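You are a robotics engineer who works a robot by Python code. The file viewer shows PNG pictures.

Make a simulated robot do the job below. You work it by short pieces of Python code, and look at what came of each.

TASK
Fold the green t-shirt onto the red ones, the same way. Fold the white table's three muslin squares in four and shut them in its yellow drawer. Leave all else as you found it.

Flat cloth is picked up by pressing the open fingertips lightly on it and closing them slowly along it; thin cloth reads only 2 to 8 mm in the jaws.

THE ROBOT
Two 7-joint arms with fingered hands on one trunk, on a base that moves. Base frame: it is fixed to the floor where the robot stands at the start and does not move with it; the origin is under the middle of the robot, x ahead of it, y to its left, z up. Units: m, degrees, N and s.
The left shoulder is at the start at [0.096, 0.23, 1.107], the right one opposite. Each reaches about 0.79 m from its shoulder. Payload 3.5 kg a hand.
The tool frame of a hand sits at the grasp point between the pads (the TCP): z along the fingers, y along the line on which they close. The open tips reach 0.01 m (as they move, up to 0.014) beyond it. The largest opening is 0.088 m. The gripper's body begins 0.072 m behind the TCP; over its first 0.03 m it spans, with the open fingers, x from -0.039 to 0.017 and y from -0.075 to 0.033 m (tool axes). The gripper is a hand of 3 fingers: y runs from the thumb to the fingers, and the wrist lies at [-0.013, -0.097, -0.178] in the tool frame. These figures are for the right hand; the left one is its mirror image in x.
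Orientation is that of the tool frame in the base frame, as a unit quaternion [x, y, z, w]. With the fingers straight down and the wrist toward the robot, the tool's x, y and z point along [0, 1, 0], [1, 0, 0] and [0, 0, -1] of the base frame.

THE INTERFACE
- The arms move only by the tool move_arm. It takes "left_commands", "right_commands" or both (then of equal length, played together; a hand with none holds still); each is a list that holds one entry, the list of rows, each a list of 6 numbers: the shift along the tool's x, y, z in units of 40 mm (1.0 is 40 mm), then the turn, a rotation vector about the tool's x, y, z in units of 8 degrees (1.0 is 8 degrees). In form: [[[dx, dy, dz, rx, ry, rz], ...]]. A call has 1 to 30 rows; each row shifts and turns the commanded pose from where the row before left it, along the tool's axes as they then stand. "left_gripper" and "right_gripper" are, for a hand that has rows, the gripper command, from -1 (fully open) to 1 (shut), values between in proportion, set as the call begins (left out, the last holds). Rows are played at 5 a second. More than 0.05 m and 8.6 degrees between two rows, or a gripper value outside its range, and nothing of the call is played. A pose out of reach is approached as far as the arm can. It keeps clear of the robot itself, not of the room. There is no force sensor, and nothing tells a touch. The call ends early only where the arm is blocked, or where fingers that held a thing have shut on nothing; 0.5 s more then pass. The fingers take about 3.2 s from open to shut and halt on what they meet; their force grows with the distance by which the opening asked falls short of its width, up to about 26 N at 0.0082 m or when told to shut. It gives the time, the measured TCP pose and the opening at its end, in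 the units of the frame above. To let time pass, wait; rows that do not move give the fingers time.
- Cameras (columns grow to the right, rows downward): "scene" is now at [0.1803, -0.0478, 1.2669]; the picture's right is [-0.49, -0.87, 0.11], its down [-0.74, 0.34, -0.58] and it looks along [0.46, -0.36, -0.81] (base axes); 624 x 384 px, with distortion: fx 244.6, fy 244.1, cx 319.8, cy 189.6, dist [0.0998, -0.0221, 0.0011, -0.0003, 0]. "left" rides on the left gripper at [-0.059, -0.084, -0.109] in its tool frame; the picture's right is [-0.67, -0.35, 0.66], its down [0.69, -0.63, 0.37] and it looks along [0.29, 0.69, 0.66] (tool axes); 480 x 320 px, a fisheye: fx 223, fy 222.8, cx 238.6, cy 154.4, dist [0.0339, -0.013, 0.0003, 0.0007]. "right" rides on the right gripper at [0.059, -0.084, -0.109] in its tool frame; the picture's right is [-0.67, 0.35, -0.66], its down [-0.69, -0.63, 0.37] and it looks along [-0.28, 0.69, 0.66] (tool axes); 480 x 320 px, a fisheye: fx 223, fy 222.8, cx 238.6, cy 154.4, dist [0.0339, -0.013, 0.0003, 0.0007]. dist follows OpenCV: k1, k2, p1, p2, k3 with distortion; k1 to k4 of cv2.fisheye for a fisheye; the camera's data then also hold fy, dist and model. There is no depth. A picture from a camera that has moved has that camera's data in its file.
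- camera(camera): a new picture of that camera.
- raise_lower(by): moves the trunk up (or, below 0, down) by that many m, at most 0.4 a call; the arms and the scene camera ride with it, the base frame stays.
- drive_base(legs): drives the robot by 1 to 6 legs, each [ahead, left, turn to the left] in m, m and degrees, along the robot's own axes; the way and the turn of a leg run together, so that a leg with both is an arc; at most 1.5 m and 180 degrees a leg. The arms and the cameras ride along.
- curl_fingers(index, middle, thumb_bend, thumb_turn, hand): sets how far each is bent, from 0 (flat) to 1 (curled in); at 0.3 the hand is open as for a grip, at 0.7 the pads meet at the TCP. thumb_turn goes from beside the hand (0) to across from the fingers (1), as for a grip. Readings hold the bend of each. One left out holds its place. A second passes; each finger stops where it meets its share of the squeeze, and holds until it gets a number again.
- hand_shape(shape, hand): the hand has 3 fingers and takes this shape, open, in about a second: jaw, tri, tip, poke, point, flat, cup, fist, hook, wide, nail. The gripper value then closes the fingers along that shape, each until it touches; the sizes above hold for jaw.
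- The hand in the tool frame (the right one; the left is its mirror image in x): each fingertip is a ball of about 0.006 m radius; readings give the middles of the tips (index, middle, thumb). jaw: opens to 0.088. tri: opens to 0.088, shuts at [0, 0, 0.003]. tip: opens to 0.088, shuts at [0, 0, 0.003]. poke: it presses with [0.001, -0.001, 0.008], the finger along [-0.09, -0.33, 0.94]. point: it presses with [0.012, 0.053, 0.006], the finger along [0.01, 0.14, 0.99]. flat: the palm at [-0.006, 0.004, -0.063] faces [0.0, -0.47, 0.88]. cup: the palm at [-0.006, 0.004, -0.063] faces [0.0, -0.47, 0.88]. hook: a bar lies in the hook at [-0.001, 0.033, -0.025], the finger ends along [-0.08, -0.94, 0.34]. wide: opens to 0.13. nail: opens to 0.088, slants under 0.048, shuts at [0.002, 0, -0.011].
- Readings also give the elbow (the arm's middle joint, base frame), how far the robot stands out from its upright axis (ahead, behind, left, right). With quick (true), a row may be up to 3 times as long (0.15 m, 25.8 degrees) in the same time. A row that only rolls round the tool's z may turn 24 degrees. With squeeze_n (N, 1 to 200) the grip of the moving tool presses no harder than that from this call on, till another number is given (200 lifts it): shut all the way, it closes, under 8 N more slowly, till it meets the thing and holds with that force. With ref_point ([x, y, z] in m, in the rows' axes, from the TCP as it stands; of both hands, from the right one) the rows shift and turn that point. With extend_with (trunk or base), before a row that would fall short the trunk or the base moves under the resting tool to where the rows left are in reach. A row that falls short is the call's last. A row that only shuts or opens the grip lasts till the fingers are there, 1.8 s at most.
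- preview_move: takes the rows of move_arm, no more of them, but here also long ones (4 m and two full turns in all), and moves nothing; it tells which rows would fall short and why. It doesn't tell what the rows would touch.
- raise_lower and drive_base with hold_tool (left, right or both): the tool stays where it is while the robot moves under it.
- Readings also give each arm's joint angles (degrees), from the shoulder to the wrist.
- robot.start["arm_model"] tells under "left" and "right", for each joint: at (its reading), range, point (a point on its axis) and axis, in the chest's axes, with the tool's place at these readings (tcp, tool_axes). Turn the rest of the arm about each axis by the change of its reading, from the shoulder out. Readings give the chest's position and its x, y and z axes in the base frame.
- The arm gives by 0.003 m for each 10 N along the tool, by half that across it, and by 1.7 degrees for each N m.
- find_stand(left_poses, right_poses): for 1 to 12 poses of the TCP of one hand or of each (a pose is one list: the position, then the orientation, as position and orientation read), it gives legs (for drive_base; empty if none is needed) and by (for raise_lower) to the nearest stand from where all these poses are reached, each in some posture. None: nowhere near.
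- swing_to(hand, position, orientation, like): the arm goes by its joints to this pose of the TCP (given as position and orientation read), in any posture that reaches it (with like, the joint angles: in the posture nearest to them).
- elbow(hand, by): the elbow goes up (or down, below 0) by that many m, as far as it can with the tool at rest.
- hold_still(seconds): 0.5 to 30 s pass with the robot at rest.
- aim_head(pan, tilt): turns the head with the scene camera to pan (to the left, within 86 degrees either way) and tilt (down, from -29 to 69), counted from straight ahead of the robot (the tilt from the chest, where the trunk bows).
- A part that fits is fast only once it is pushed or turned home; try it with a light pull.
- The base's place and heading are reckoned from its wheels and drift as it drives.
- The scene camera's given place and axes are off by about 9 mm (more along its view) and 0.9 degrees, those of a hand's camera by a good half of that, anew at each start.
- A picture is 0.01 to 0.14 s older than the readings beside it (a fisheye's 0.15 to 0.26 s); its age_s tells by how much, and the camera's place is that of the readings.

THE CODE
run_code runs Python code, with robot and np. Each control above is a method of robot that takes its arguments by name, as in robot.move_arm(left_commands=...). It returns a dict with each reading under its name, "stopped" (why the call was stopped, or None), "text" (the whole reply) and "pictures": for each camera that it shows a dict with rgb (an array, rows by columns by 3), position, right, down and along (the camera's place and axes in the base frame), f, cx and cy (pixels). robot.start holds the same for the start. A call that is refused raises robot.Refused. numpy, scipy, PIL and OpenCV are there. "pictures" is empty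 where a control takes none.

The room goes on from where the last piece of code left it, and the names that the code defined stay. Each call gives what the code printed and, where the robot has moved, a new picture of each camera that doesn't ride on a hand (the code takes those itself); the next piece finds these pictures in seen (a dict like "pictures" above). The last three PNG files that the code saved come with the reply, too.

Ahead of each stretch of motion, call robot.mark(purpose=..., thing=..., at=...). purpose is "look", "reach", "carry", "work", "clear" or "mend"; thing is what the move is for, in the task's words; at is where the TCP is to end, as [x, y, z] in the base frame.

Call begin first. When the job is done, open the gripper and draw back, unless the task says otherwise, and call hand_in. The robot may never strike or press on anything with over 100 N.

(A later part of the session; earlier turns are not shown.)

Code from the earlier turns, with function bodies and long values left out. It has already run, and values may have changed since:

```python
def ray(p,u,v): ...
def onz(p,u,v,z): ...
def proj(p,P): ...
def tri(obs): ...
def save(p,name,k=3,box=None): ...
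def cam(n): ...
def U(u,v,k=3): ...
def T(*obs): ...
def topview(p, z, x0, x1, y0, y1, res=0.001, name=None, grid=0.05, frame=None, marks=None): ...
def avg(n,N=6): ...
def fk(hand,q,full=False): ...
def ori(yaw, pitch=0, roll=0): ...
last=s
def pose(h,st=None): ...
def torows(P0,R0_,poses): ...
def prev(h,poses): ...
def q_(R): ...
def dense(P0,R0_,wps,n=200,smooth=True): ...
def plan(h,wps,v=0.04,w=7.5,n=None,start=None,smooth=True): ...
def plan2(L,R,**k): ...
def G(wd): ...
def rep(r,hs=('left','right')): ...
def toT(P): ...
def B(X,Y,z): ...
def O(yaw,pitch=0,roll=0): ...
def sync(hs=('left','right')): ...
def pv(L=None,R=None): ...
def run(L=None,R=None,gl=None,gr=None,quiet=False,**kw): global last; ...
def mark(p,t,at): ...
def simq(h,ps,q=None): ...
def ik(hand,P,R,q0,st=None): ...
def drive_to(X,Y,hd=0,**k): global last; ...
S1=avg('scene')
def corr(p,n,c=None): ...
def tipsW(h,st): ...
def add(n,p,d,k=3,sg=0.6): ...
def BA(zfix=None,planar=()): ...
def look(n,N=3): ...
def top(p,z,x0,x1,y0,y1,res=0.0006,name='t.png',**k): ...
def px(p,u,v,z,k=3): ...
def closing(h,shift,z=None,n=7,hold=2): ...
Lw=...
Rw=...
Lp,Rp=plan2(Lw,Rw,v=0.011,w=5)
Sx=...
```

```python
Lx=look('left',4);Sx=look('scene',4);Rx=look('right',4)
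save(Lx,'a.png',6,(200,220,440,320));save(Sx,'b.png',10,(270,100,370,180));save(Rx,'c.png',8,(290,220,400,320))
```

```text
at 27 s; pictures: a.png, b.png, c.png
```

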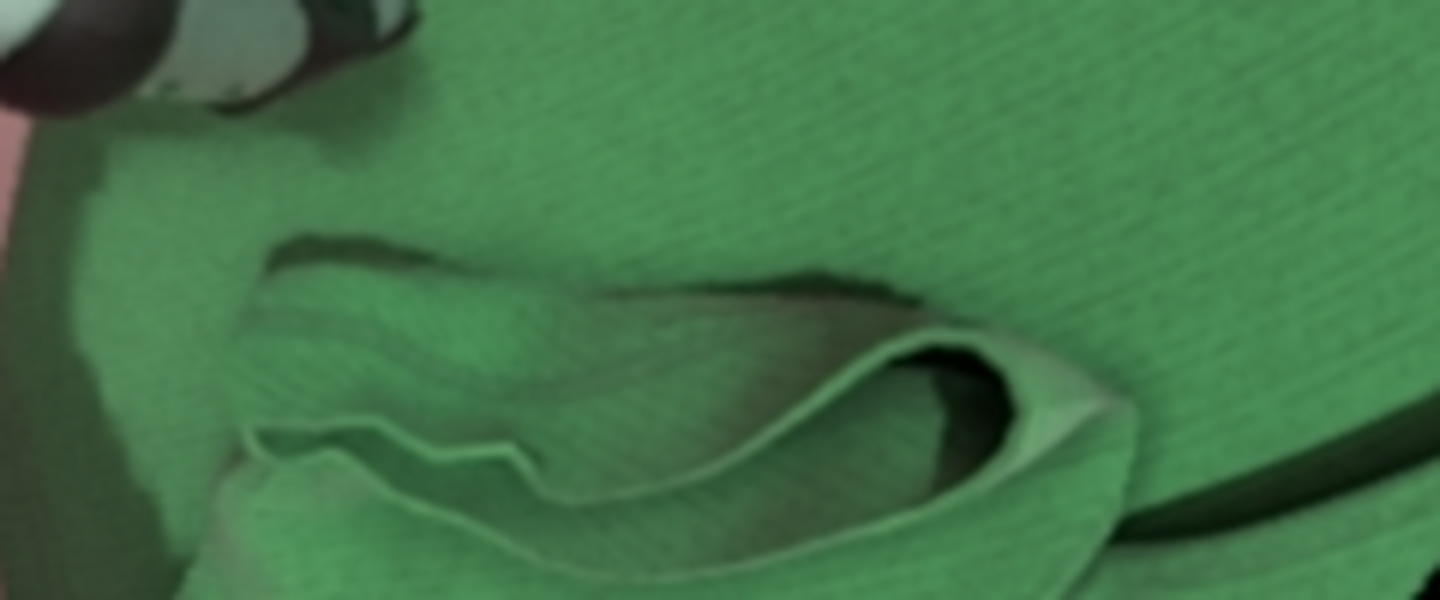

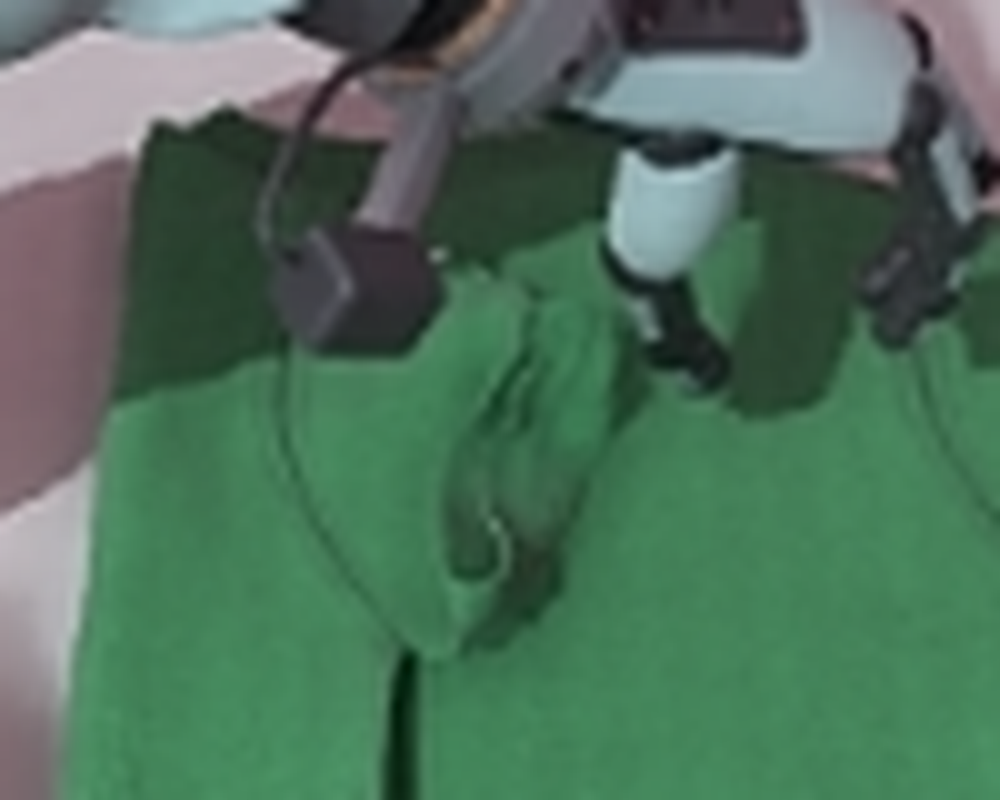

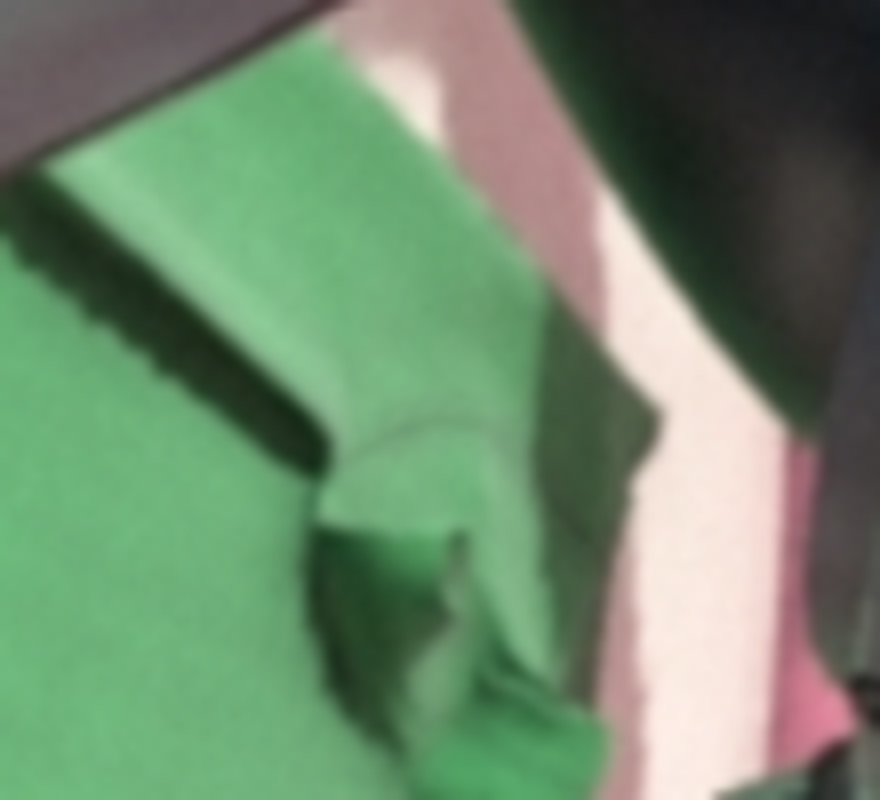

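```python
mark('work','green t-shirt',B(0.335,0.11,0.784))
Lw=[(B(0.335,0.17,0.825),O(-82,-6)),(B(0.337,0.21,0.805),O(-85,-12)),(B(0.337,0.208,0.7835),O(-85,-12))]
Rw=[(B(0.10,0.03,0.86),O(80)),(B(0.20,-0.07,0.87),O(70))]
Lp=plan('left',Lw,v=0.025)
Lp+=plan('left',[(B(0.337,0.17,0.7825),O(-85,-12)),(B(0.333,0.105,0.7815),O(-83,-8)),(B(0.325,0.095,0.815),O(-80,0))],v=0.012,start=Lp[-1])
Rp=plan('right',Rw,v=0.025)
if pv(Lp,Rp+[Rp[-1]]*(len(Lp)-len(Rp))):
    run(Lp,Rp)
    Lx=look('left');Sx=look('scene')
    save(Lx,'a.png',2);save(Sx,'b.png',10,(270,100,370,180))
    top(Sx,0.768,-0.03,0.53,-0.15,0.5,name='t.png')
```

```text
every row is in reach
left tbl [0.3242 0.0944 0.8156] err mm [-0.9 -0.4  0.6] deg 0.2 w 0.0318 q [85, 26, -67, 67, 110, -63, -12]
right tbl [ 0.199  -0.0704  0.8703] err mm [-1.1 -0.2  0.3] deg 0.2 w 0.0322 q [42, 77, -28, 119, 117, -72, -7]
at 32 s; pictures: scene, a.png, b.png, t.png
```

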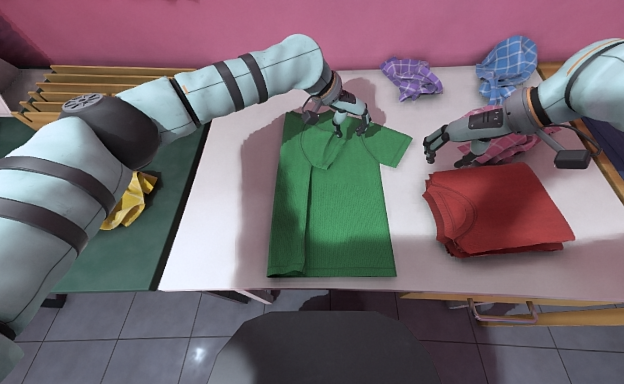

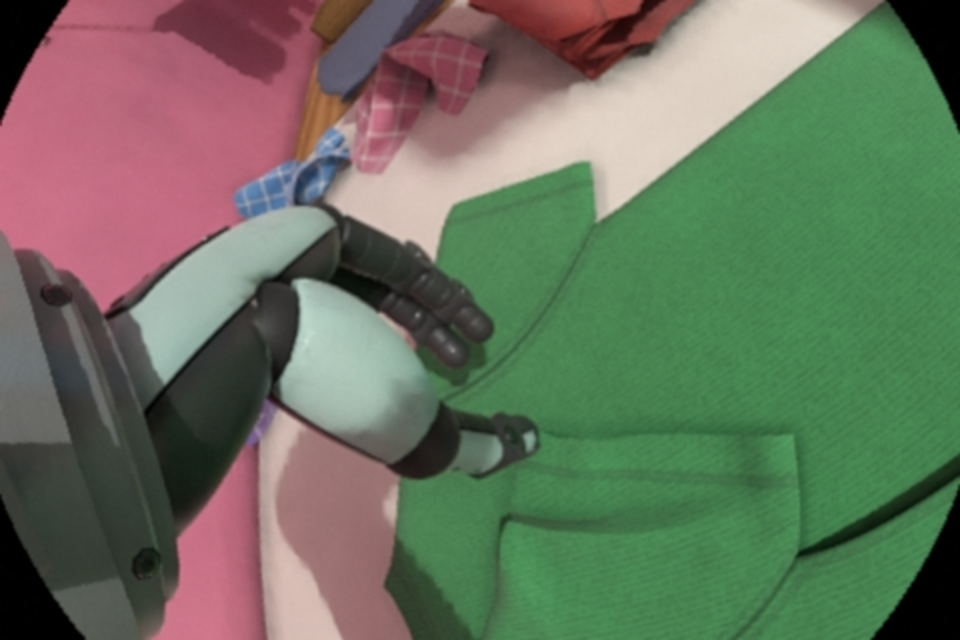

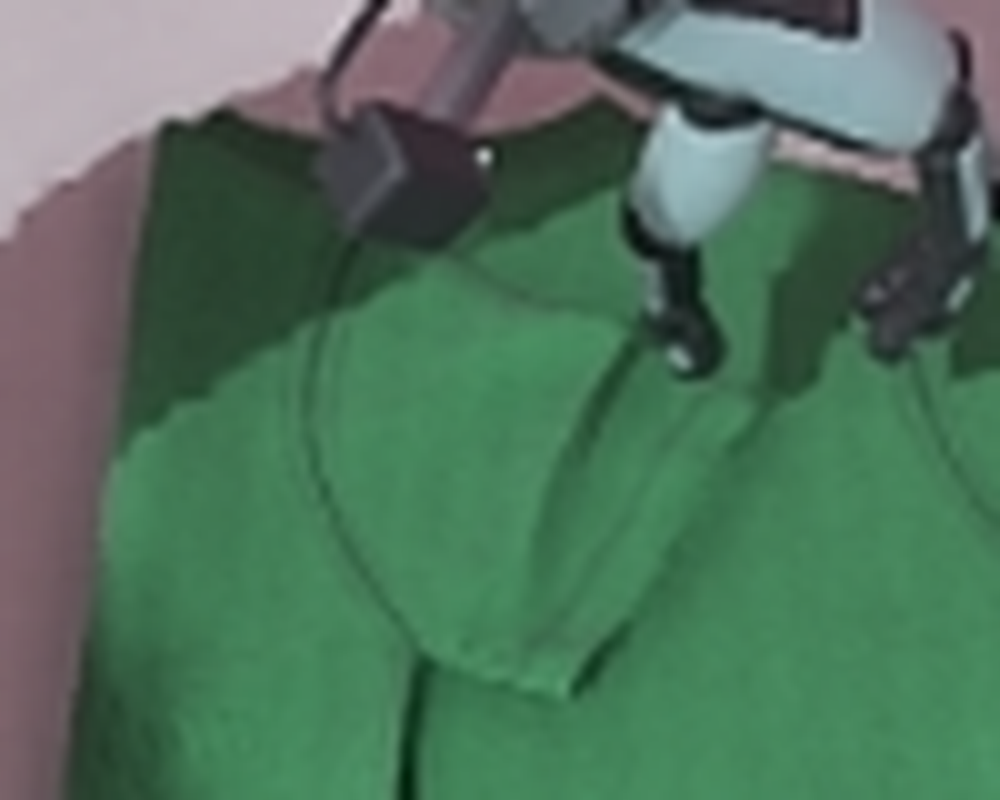

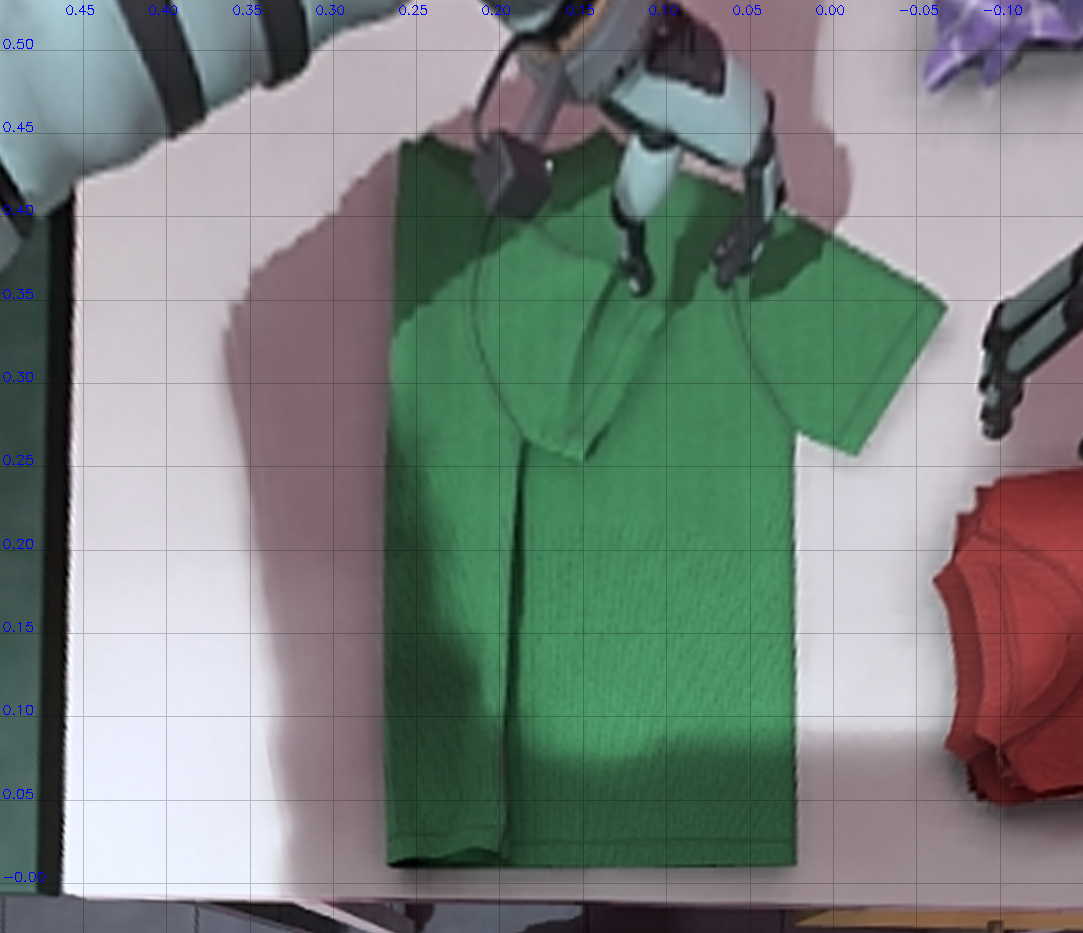

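```python
print('red',[px(corr(S1,'scene'),u,v,0.808) for u,v in [(1298,517),(1575,490),(1722,715),(1395,757)]])
Lx=look('left');Rx=look('right')
print('cuff',px(Lx,452,206,0.764,2),px(Lx,591,163,0.764,2))
gR=(0.334,-0.028);gL=(0.040,0.050)
Lp,Rp=plan2([(B(0.2,0.09,0.835),O(-88)),(B(0.05,0.055,0.81),O(-95)),(B(*gL,0.782),O(-95))],[(B(0.32,-0.035,0.83),O(70)),(B(*gR,0.782),O(70))],v=0.03)
if pv(Lp,Rp):
    mark('reach','green t-shirt',B(*gR,0.771))
    run(Lp,Rp,gl=G(0.029),gr=G(0.029))
    Lx=look('left');Rx=look('right')
    def tipmarks(h): return [toT(x) for x in tipsW(h,last)]
    top(Lx,0.764,-0.03,0.13,-0.03,0.15,res=0.0003,grid=0.02,name='a.png',marks=tipmarks('left'))
    top(Rx,0.764,0.23,0.42,-0.10,0.08,res=0.0003,grid=0.02,name='b.png',marks=tipmarks('right'))
```

```text
red [array([ 0.2168, -0.0742,  0.808 ]), array([ 0.2358, -0.2623,  0.808 ]), array([ 0.075 , -0.2789,  0.808 ]), array([ 0.0469, -0.0911,  0.808 ])]
cuff [ 0.3458 -0.0719  0.764 ] [ 0.2571 -0.0157  0.764 ]
every row is in reach
left tbl [0.0388 0.0488 0.782 ] err mm [-1.5 -0.9  0. ] deg 0.5 w 0.0296 q [80, 25, -82, 118, 72, -62, 35]
right tbl [ 0.3322 -0.0282  0.7826] err mm [-1.8  0.2  0.6] deg 0.2 w 0.0289 q [57, 50, -39, 81, 109, -76, -21]
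at 34 s; pictures: scene, a.png, b.png
```

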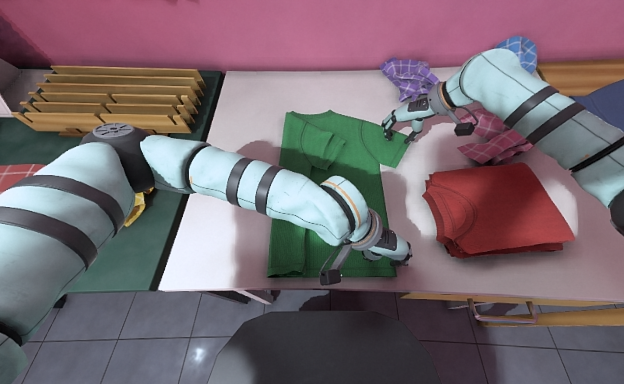

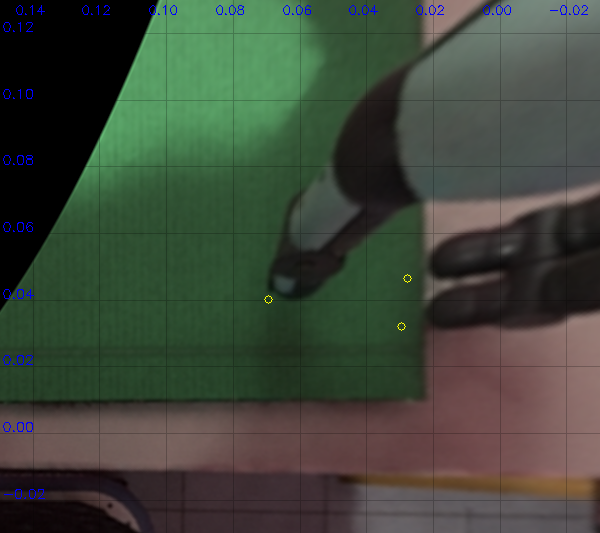

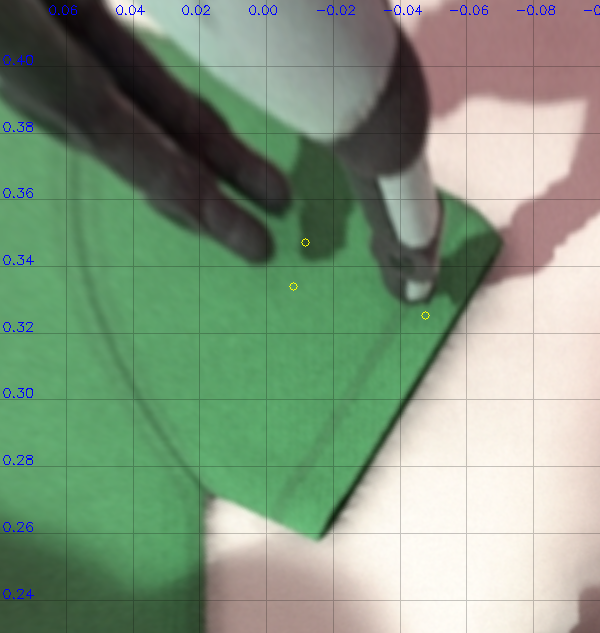

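```python
gR=(0.334,-0.031)
Lp,Rp=plan2([(B(*gL,0.768),O(-95))],[(B(*gR,0.768),O(70))],v=0.005)
run(Lp,Rp)
mark('work','green t-shirt',B(0.34,0.19,0.79))
run(closing('left',-0.014,0.7675,n=6,hold=2),closing('right',0.014,0.7675,n=6,hold=2),gl=1,gr=1)
Rw=[(B(0.339,-0.012,0.80),O(72)),(B(0.340,0.008,0.835),O(75,-3))]
Lw=[(B(0.04,0.066,0.785),O(-95)),(B(0.04,0.072,0.80),O(-93,4))]
run(*plan2(Lw,Rw,v=0.015))
save(look('left'),'a.png',2);save(look('right'),'b.png',2)
Sx=look('scene'); top(Sx,0.768,-0.03,0.53,-0.15,0.5,name='t.png');
```

```text
left tbl [0.0385 0.0488 0.7709] err mm [-1.7 -0.8  2.9] deg 0.1 w 0.0303 q [78, 24, -83, 116, 71, -61, 34]
right tbl [ 0.3324 -0.0311  0.7709] err mm [-1.6  0.3  2.9] deg 0.1 w 0.0292 q [56, 49, -39, 79, 108, -76, -23]
left tbl [0.0401 0.0624 0.7717] err mm [-1.4 -1.2  4.2] deg 0.1 w 0.0 q [78, 27, -83, 119, 71, -60, 33]
right tbl [ 0.3375 -0.0181  0.7716] err mm [-1.3  0.1  4.1] deg 0.2 w 0.0 q [58, 47, -40, 78, 107, -75, -22]
left tbl [0.039  0.0716 0.8002] err mm [-1.  -0.2  0.2] deg 0.3 w 0.0 q [78, 32, -80, 125, 69, -60, 36]
right tbl [0.3388 0.0072 0.8356] err mm [-1.3 -0.5  0.6] deg 0.4 w 0.0 q [66, 48, -42, 80, 113, -85, -15]
at 42 s; pictures: scene, a.png, b.png, t.png
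```

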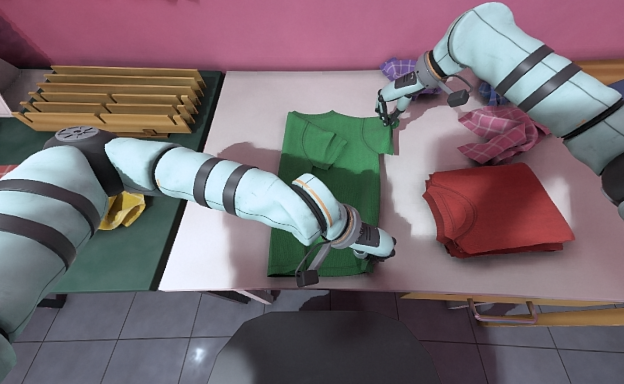

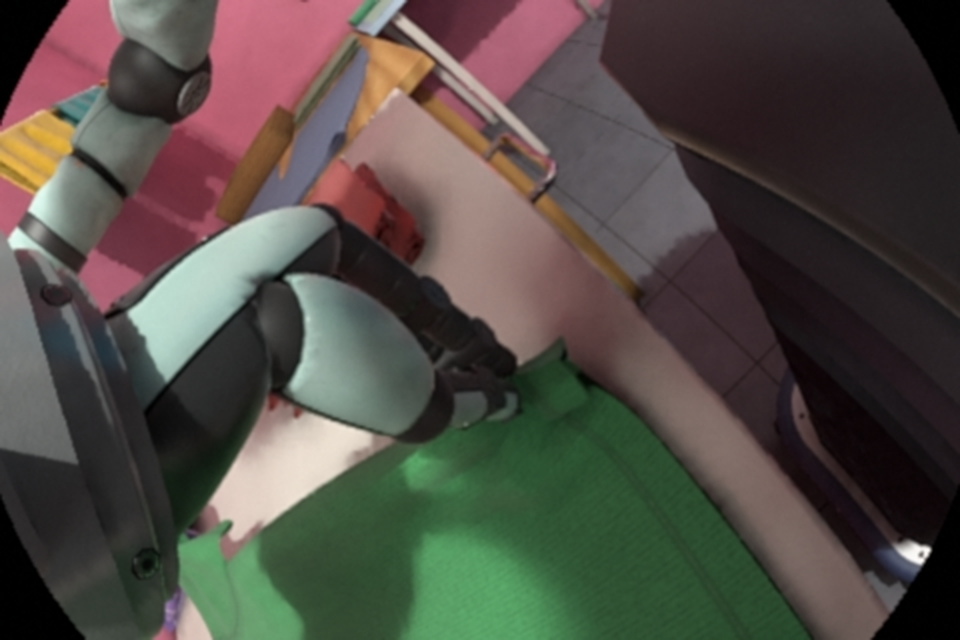

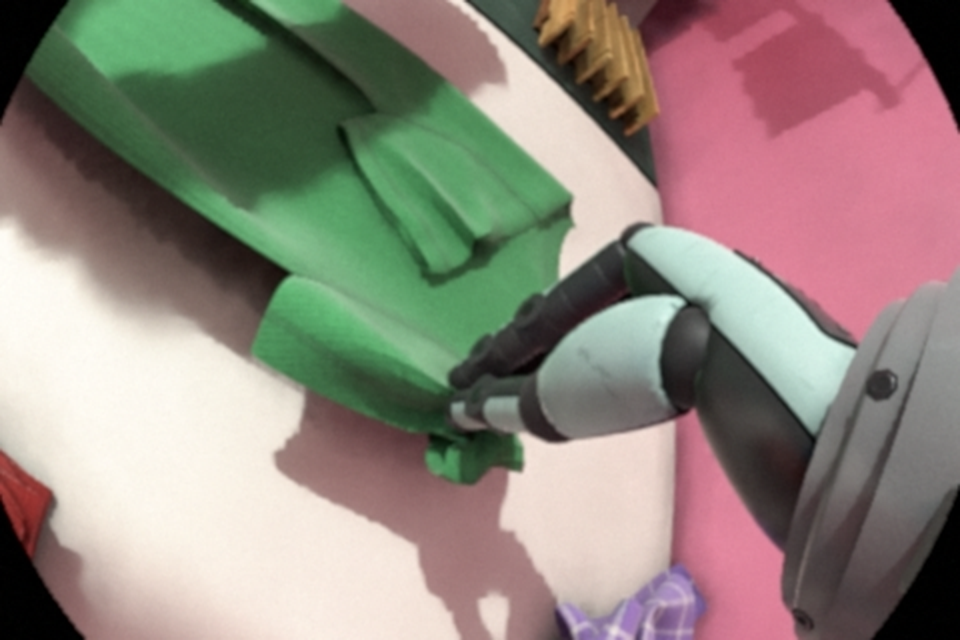

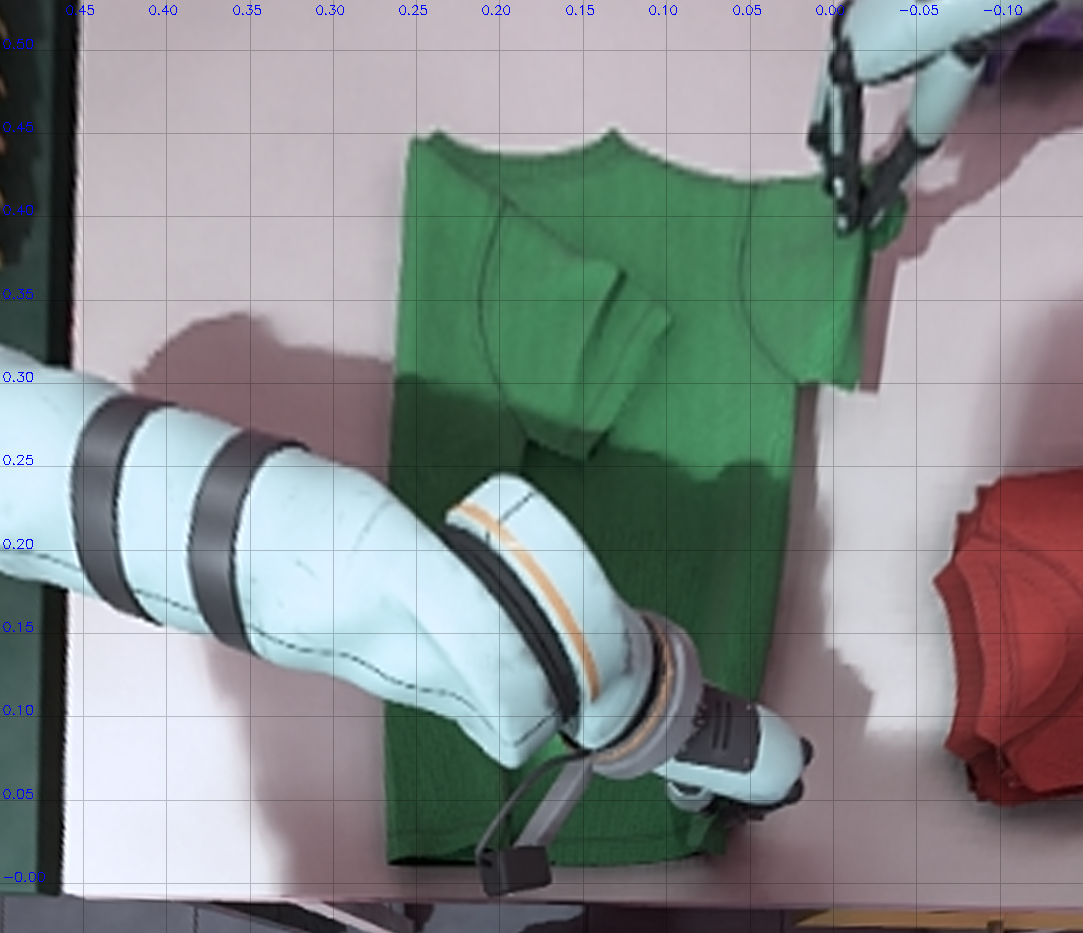

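```python
Rw=[(B(0.341,0.043,0.864),O(77,-6)),(B(0.342,0.085,0.877),O(80,-10)),(B(0.342,0.13,0.864),O(82,-15)),(B(0.342,0.165,0.83),O(85,-20)),(B(0.342,0.179,0.794),O(85,-22))]
Lw=[(B(0.04,0.082,0.808),O(-92,9)),(B(0.04,0.096,0.811),O(-90,15)),(B(0.04,0.11,0.807),O(-88,21)),(B(0.04,0.121,0.798),O(-86,27)),(B(0.04,0.123,0.787),O(-85,30))]
Lp,Rp=plan2(Lw,Rw,v=0.02)
if pv(Lp,Rp):
    run(Lp,Rp)
    Sx=look('scene'); top(Sx,0.77,-0.03,0.53,-0.15,0.5,name='c.png')
    mark('clear','green t-shirt',B(0.335,0.25,0.82))
    Lp,Rp=plan2([(B(0.04,0.135,0.789),O(-85,28))],[(B(0.342,0.19,0.795),O(85,-15))],v=0.0025)
    run(Lp,Rp,gl=G(0.03),gr=G(0.03))
    save(look('left'),'a.png',2);save(look('right'),'b.png',2)
```

```text
every row is in reach
left tbl [0.0392 0.1225 0.7871] err mm [-0.9 -0.3  0.1] deg 0.4 w 0.0 q [48, 49, -72, 132, 42, -28, 19]
right tbl [0.3406 0.178  0.7941] err mm [-1.6 -0.6  0.1] deg 0.0 w 0.0 q [86, 15, -58, 48, 105, -92, -11]
left tbl [0.0397 0.1338 0.7894] err mm [-0.6 -1.   0.4] deg 0.2 w 0.0303 q [50, 52, -73, 134, 44, -29, 20]
right tbl [0.341  0.1888 0.7959] err mm [-1.2 -0.9  0.9] deg 0.1 w 0.0318 q [84, 17, -56, 52, 104, -87, -14]
at 48 s; pictures: scene, c.png, a.png, b.png
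```

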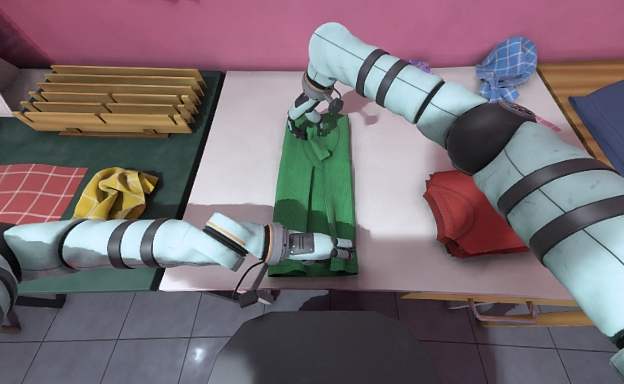

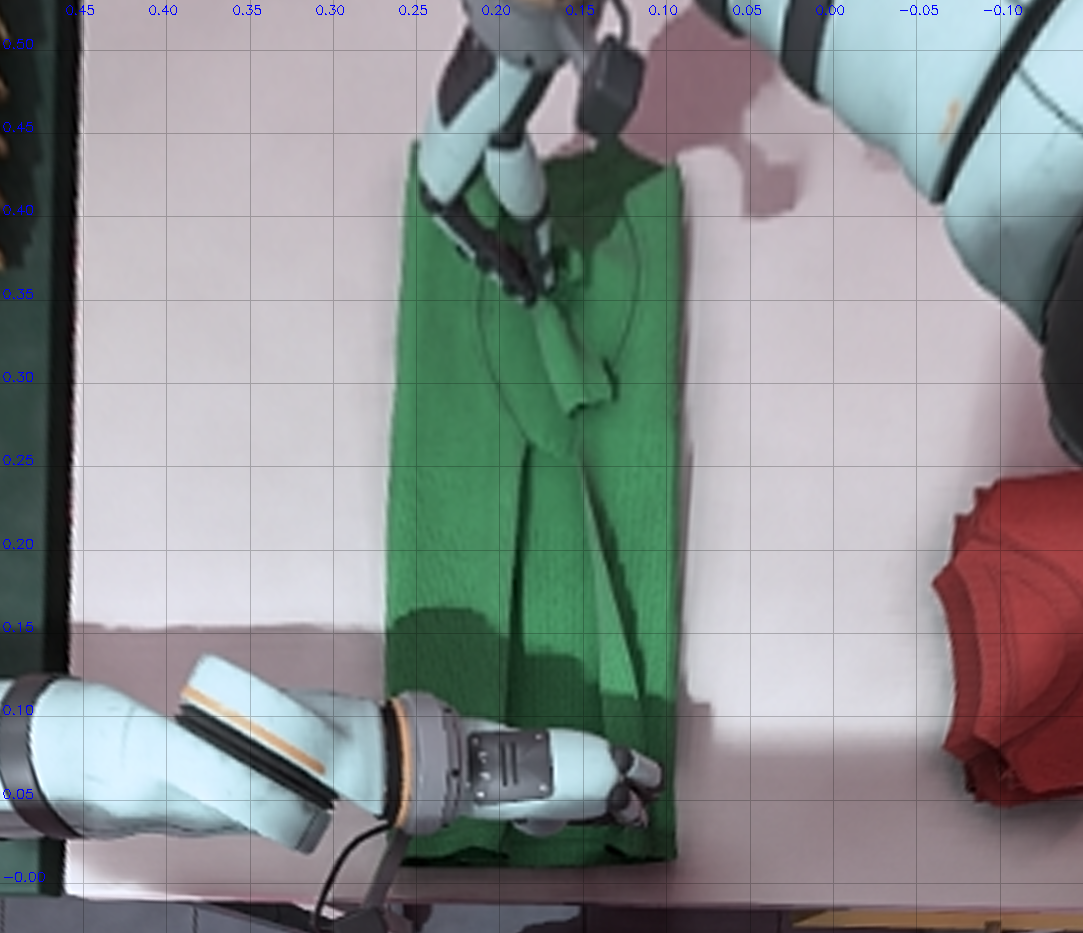

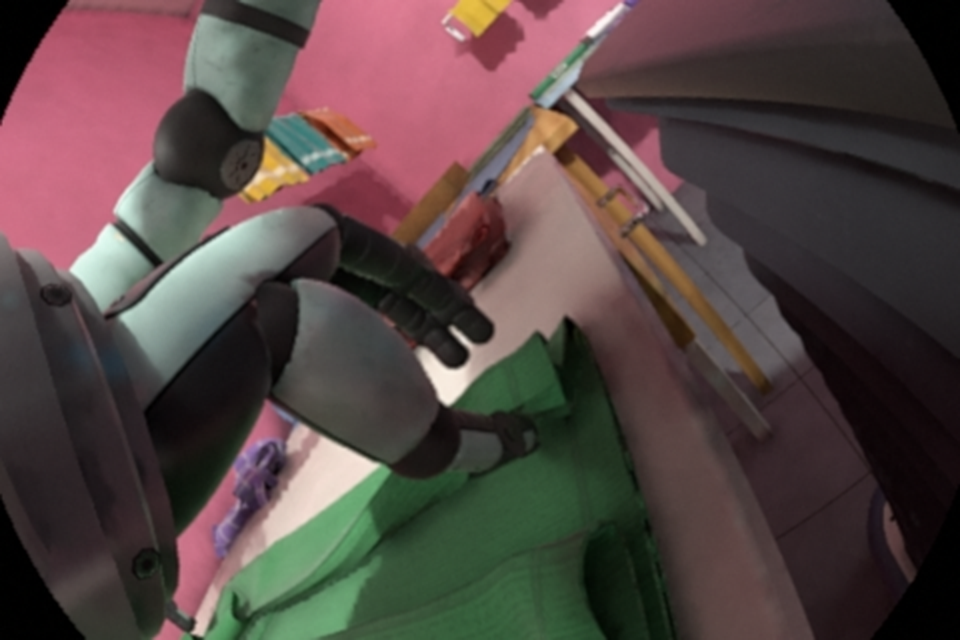

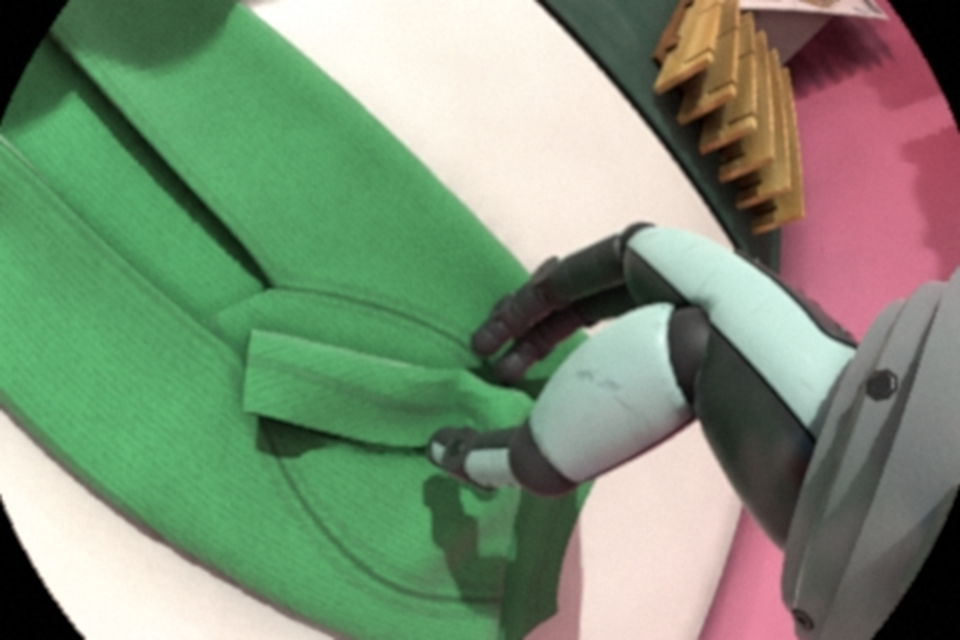

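```python
Rw=[(B(0.338,0.170,0.797),O(85,-3)),(B(0.336,0.170,0.7865),O(85,6)),(B(0.335,0.21,0.7855),O(85,8)),(B(0.333,0.262,0.787),O(82,10)),(B(0.32,0.268,0.82),O(75,8))]
Lw=[(B(0.04,0.134,0.787),O(-87,16)),(B(0.04,0.135,0.784),O(-88,4)),(B(0.04,0.16,0.783),O(-90,-5)),(B(0.04,0.192,0.785),O(-90,-12)),(B(0.05,0.2,0.82),O(-88,-8))]
Lp,Rp=plan2(Lw,Rw,v=0.011,w=5)
print(len(Lp))
if pv(Lp,Rp):
    mark('work','green t-shirt',B(0.32,0.268,0.82))
    run(Lp,Rp)
    save(look('left'),'a.png',2);save(look('right'),'b.png',2)
    Sx=look('scene'); top(Sx,0.772,-0.03,0.53,-0.15,0.5,name='t.png')
```

```text
17
every row is in reach
left tbl [0.0499 0.199  0.8204] err mm [-0.4 -1.   0.4] deg 0.3 w 0.0303 q [82, 53, -80, 139, 82, -67, 37]
right tbl [0.3181 0.2663 0.821 ] err mm [-2.3 -1.2  1. ] deg 0.2 w 0.0318 q [74, 18, -50, 70, 90, -65, -5]
at 52 s; pictures: scene, a.png, b.png, t.png
```

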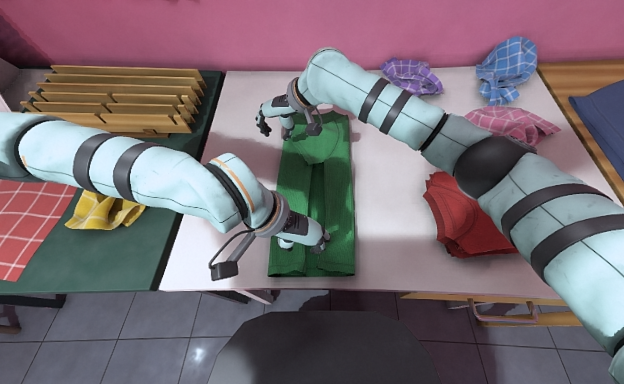

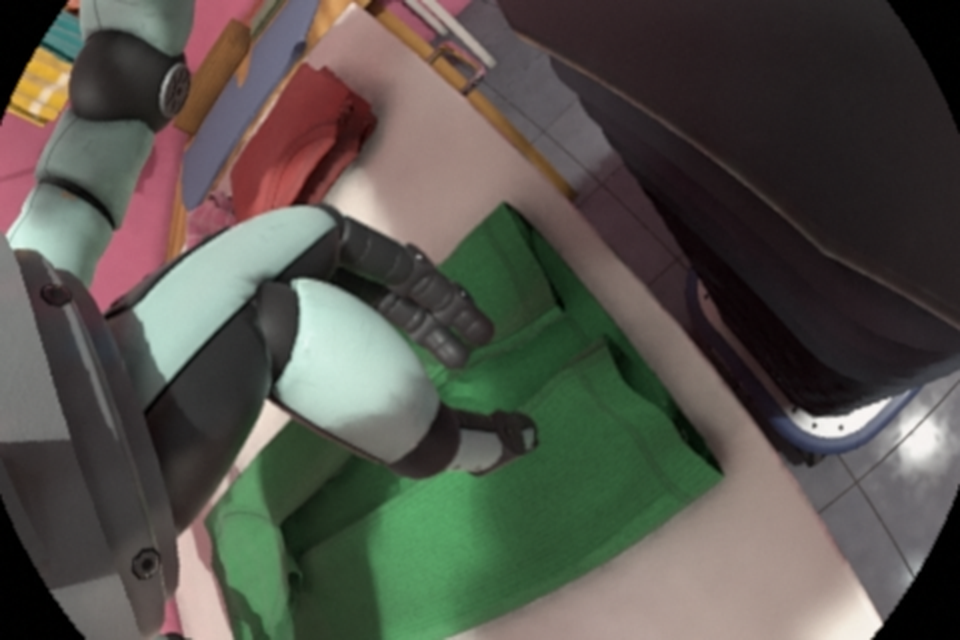

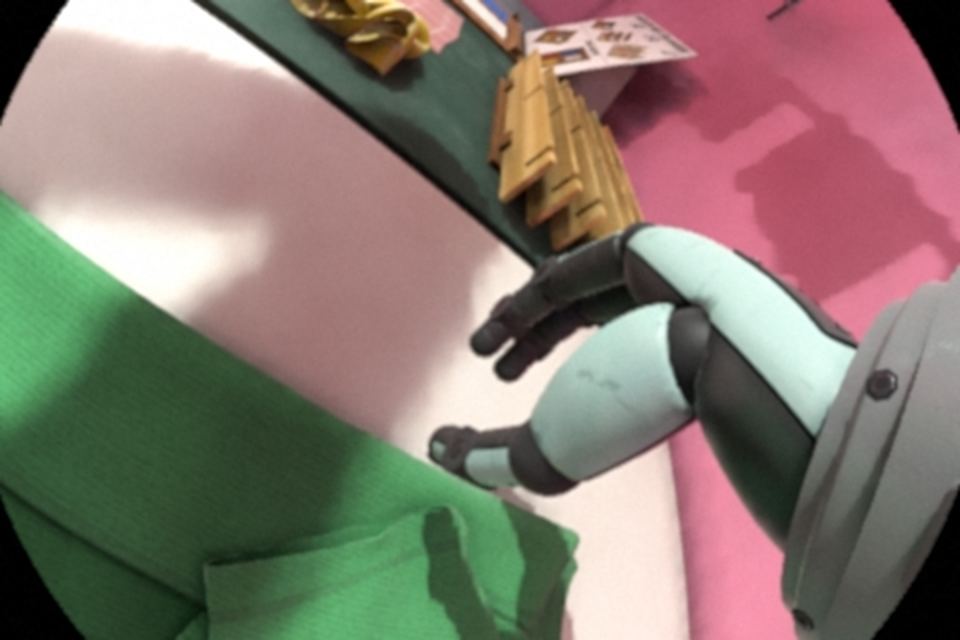

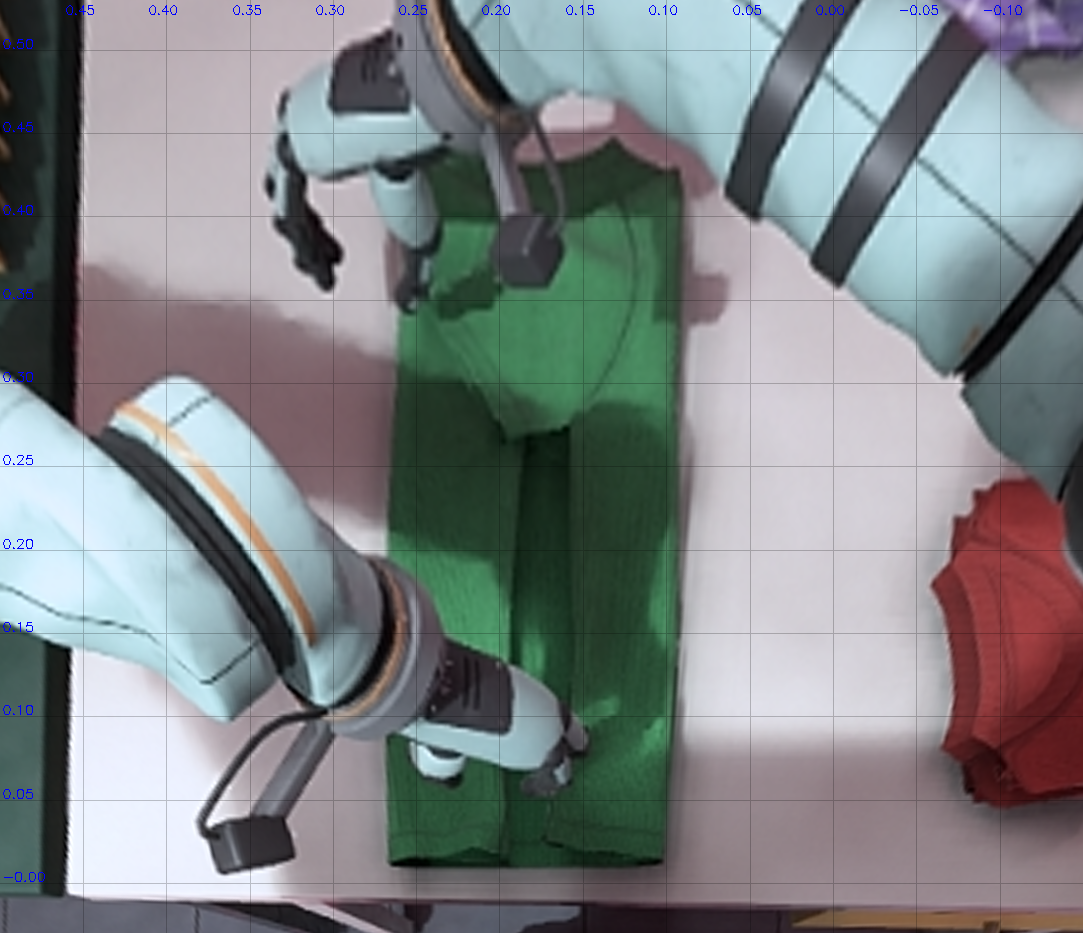

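```python
gL=(0.416,0.241);gR=(0.414,0.110)
Rw=[(B(0.36,0.15,0.84),O(45)),(B(0.405,0.108,0.82),O(22)),(B(*gR,0.795),O(22))]
Lw=[(B(0.16,0.25,0.85),O(-70)),(B(0.33,0.265,0.845),O(-35)),(B(0.405,0.245,0.82),O(-22)),(B(*gL,0.795),O(-22))]
Lp=plan('left',Lw,v=0.03);Rp=plan('right',Rw,n=len(Lp)-3);Rp+=[Rp[-1]]*3
if pv(Lp,Rp):
    mark('reach','green t-shirt',B(*gL,0.772))
    run(Lp,Rp,gl=G(0.031),gr=G(0.031))
    Lx=look('left');Rx=look('right')
    top(Lx,0.770,0.32,0.48,0.05,0.30,res=0.0003,grid=0.02,name='a.png',marks=tipmarks('left')+tipmarks('right'))
    top(Rx,0.770,0.32,0.48,0.05,0.30,res=0.0003,grid=0.02,name='b.png',marks=tipmarks('left')+tipmarks('right'))
    save(Lx,'c.png',2)
```

```text
every row is in reach
left tbl [0.4162 0.2408 0.7955] err mm [ 0.2 -0.3  0.5] deg 0.3 w 0.0311 q [83, 39, -73, 73, 74, -58, 54]
right tbl [0.4124 0.1078 0.7954] err mm [-2.1 -1.7  0.4] deg 0.2 w 0.0296 q [73, 30, -53, 72, 65, -71, 51]
at 55 s; pictures: scene, a.png, b.png, c.png
```

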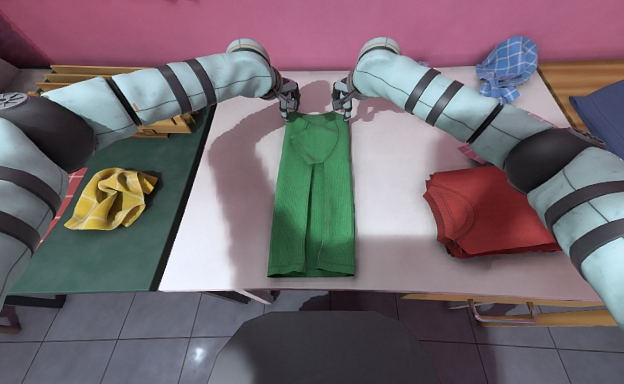

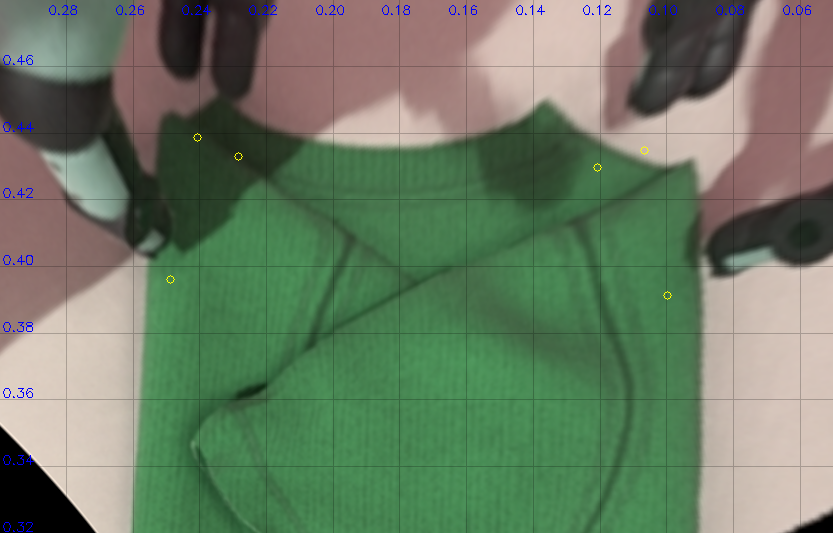

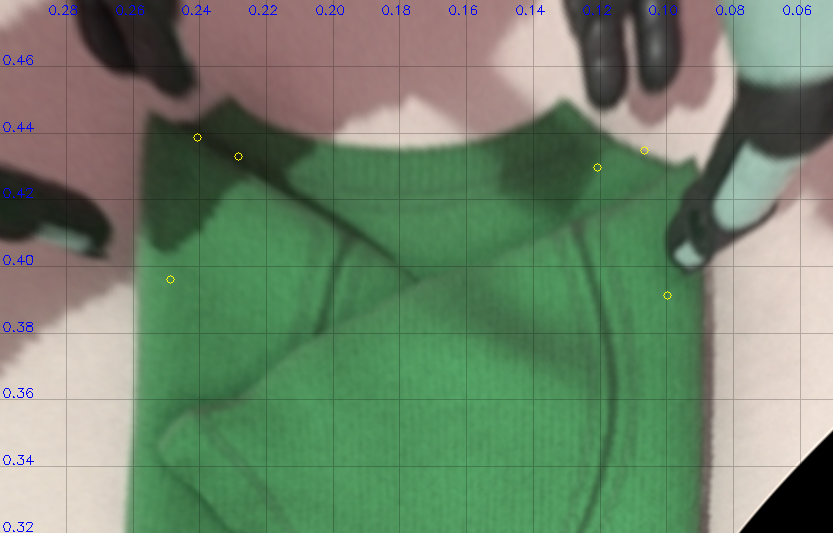

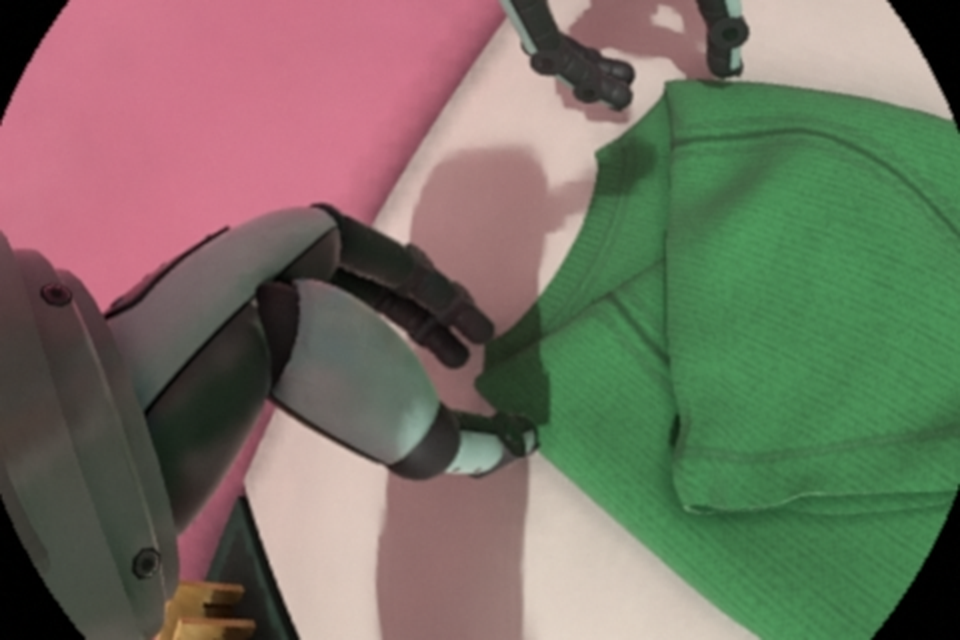

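```python
gL=(0.414,0.239);gR=(0.410,0.112)
Lp,Rp=plan2([(B(*gL,0.783),O(-22)),(B(*gL,0.7685),O(-22))],[(B(*gR,0.783),O(22)),(B(*gR,0.7685),O(22))],v=0.007)
run(Lp,Rp)
mark('work','green t-shirt',B(0.07,0.24,0.80))
run(closing('left',-0.013,0.768,n=6,hold=2),closing('right',-0.013,0.768,n=6,hold=2),gl=1,gr=1)
Lw=[(B(0.395,0.243,0.80),O(-22)),(B(0.36,0.243,0.835),O(-22,8))]
Rw=[(B(0.391,0.107,0.80),O(22)),(B(0.356,0.107,0.835),O(22,8))]
run(*plan2(Lw,Rw,v=0.018))
save(look('left'),'a.png',2);save(look('right'),'b.png',2)
Sx=look('scene'); top(Sx,0.772,-0.03,0.53,-0.15,0.5,name='t.png');
```

```text
left tbl [0.4128 0.2374 0.7727] err mm [-1.5 -1.2  4.2] deg 0.3 w 0.0311 q [81, 37, -73, 70, 71, -56, 54]
right tbl [0.4071 0.1098 0.772 ] err mm [-3.4 -1.5  3.5] deg 0.0 w 0.0314 q [72, 30, -55, 70, 63, -67, 51]
left tbl [0.4013 0.2419 0.7731] err mm [-1.1 -1.7  5.1] deg 0.1 w 0.0 q [80, 39, -73, 75, 69, -56, 57]
right tbl [0.3957 0.1062 0.7725] err mm [-2.4 -0.3  4.5] deg 0.2 w 0.0 q [71, 31, -55, 74, 62, -69, 54]
left tbl [0.3585 0.2429 0.836 ] err mm [-1.5  0.2  1. ] deg 0.3 w 0.0 q [80, 51, -71, 99, 60, -63, 75]
right tbl [0.3538 0.105  0.8362] err mm [-2.6 -1.4  1.2] deg 0.2 w 0.0 q [67, 40, -52, 98, 58, -78, 68]
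at 61 s; pictures: scene, a.png, b.png, t.png
```

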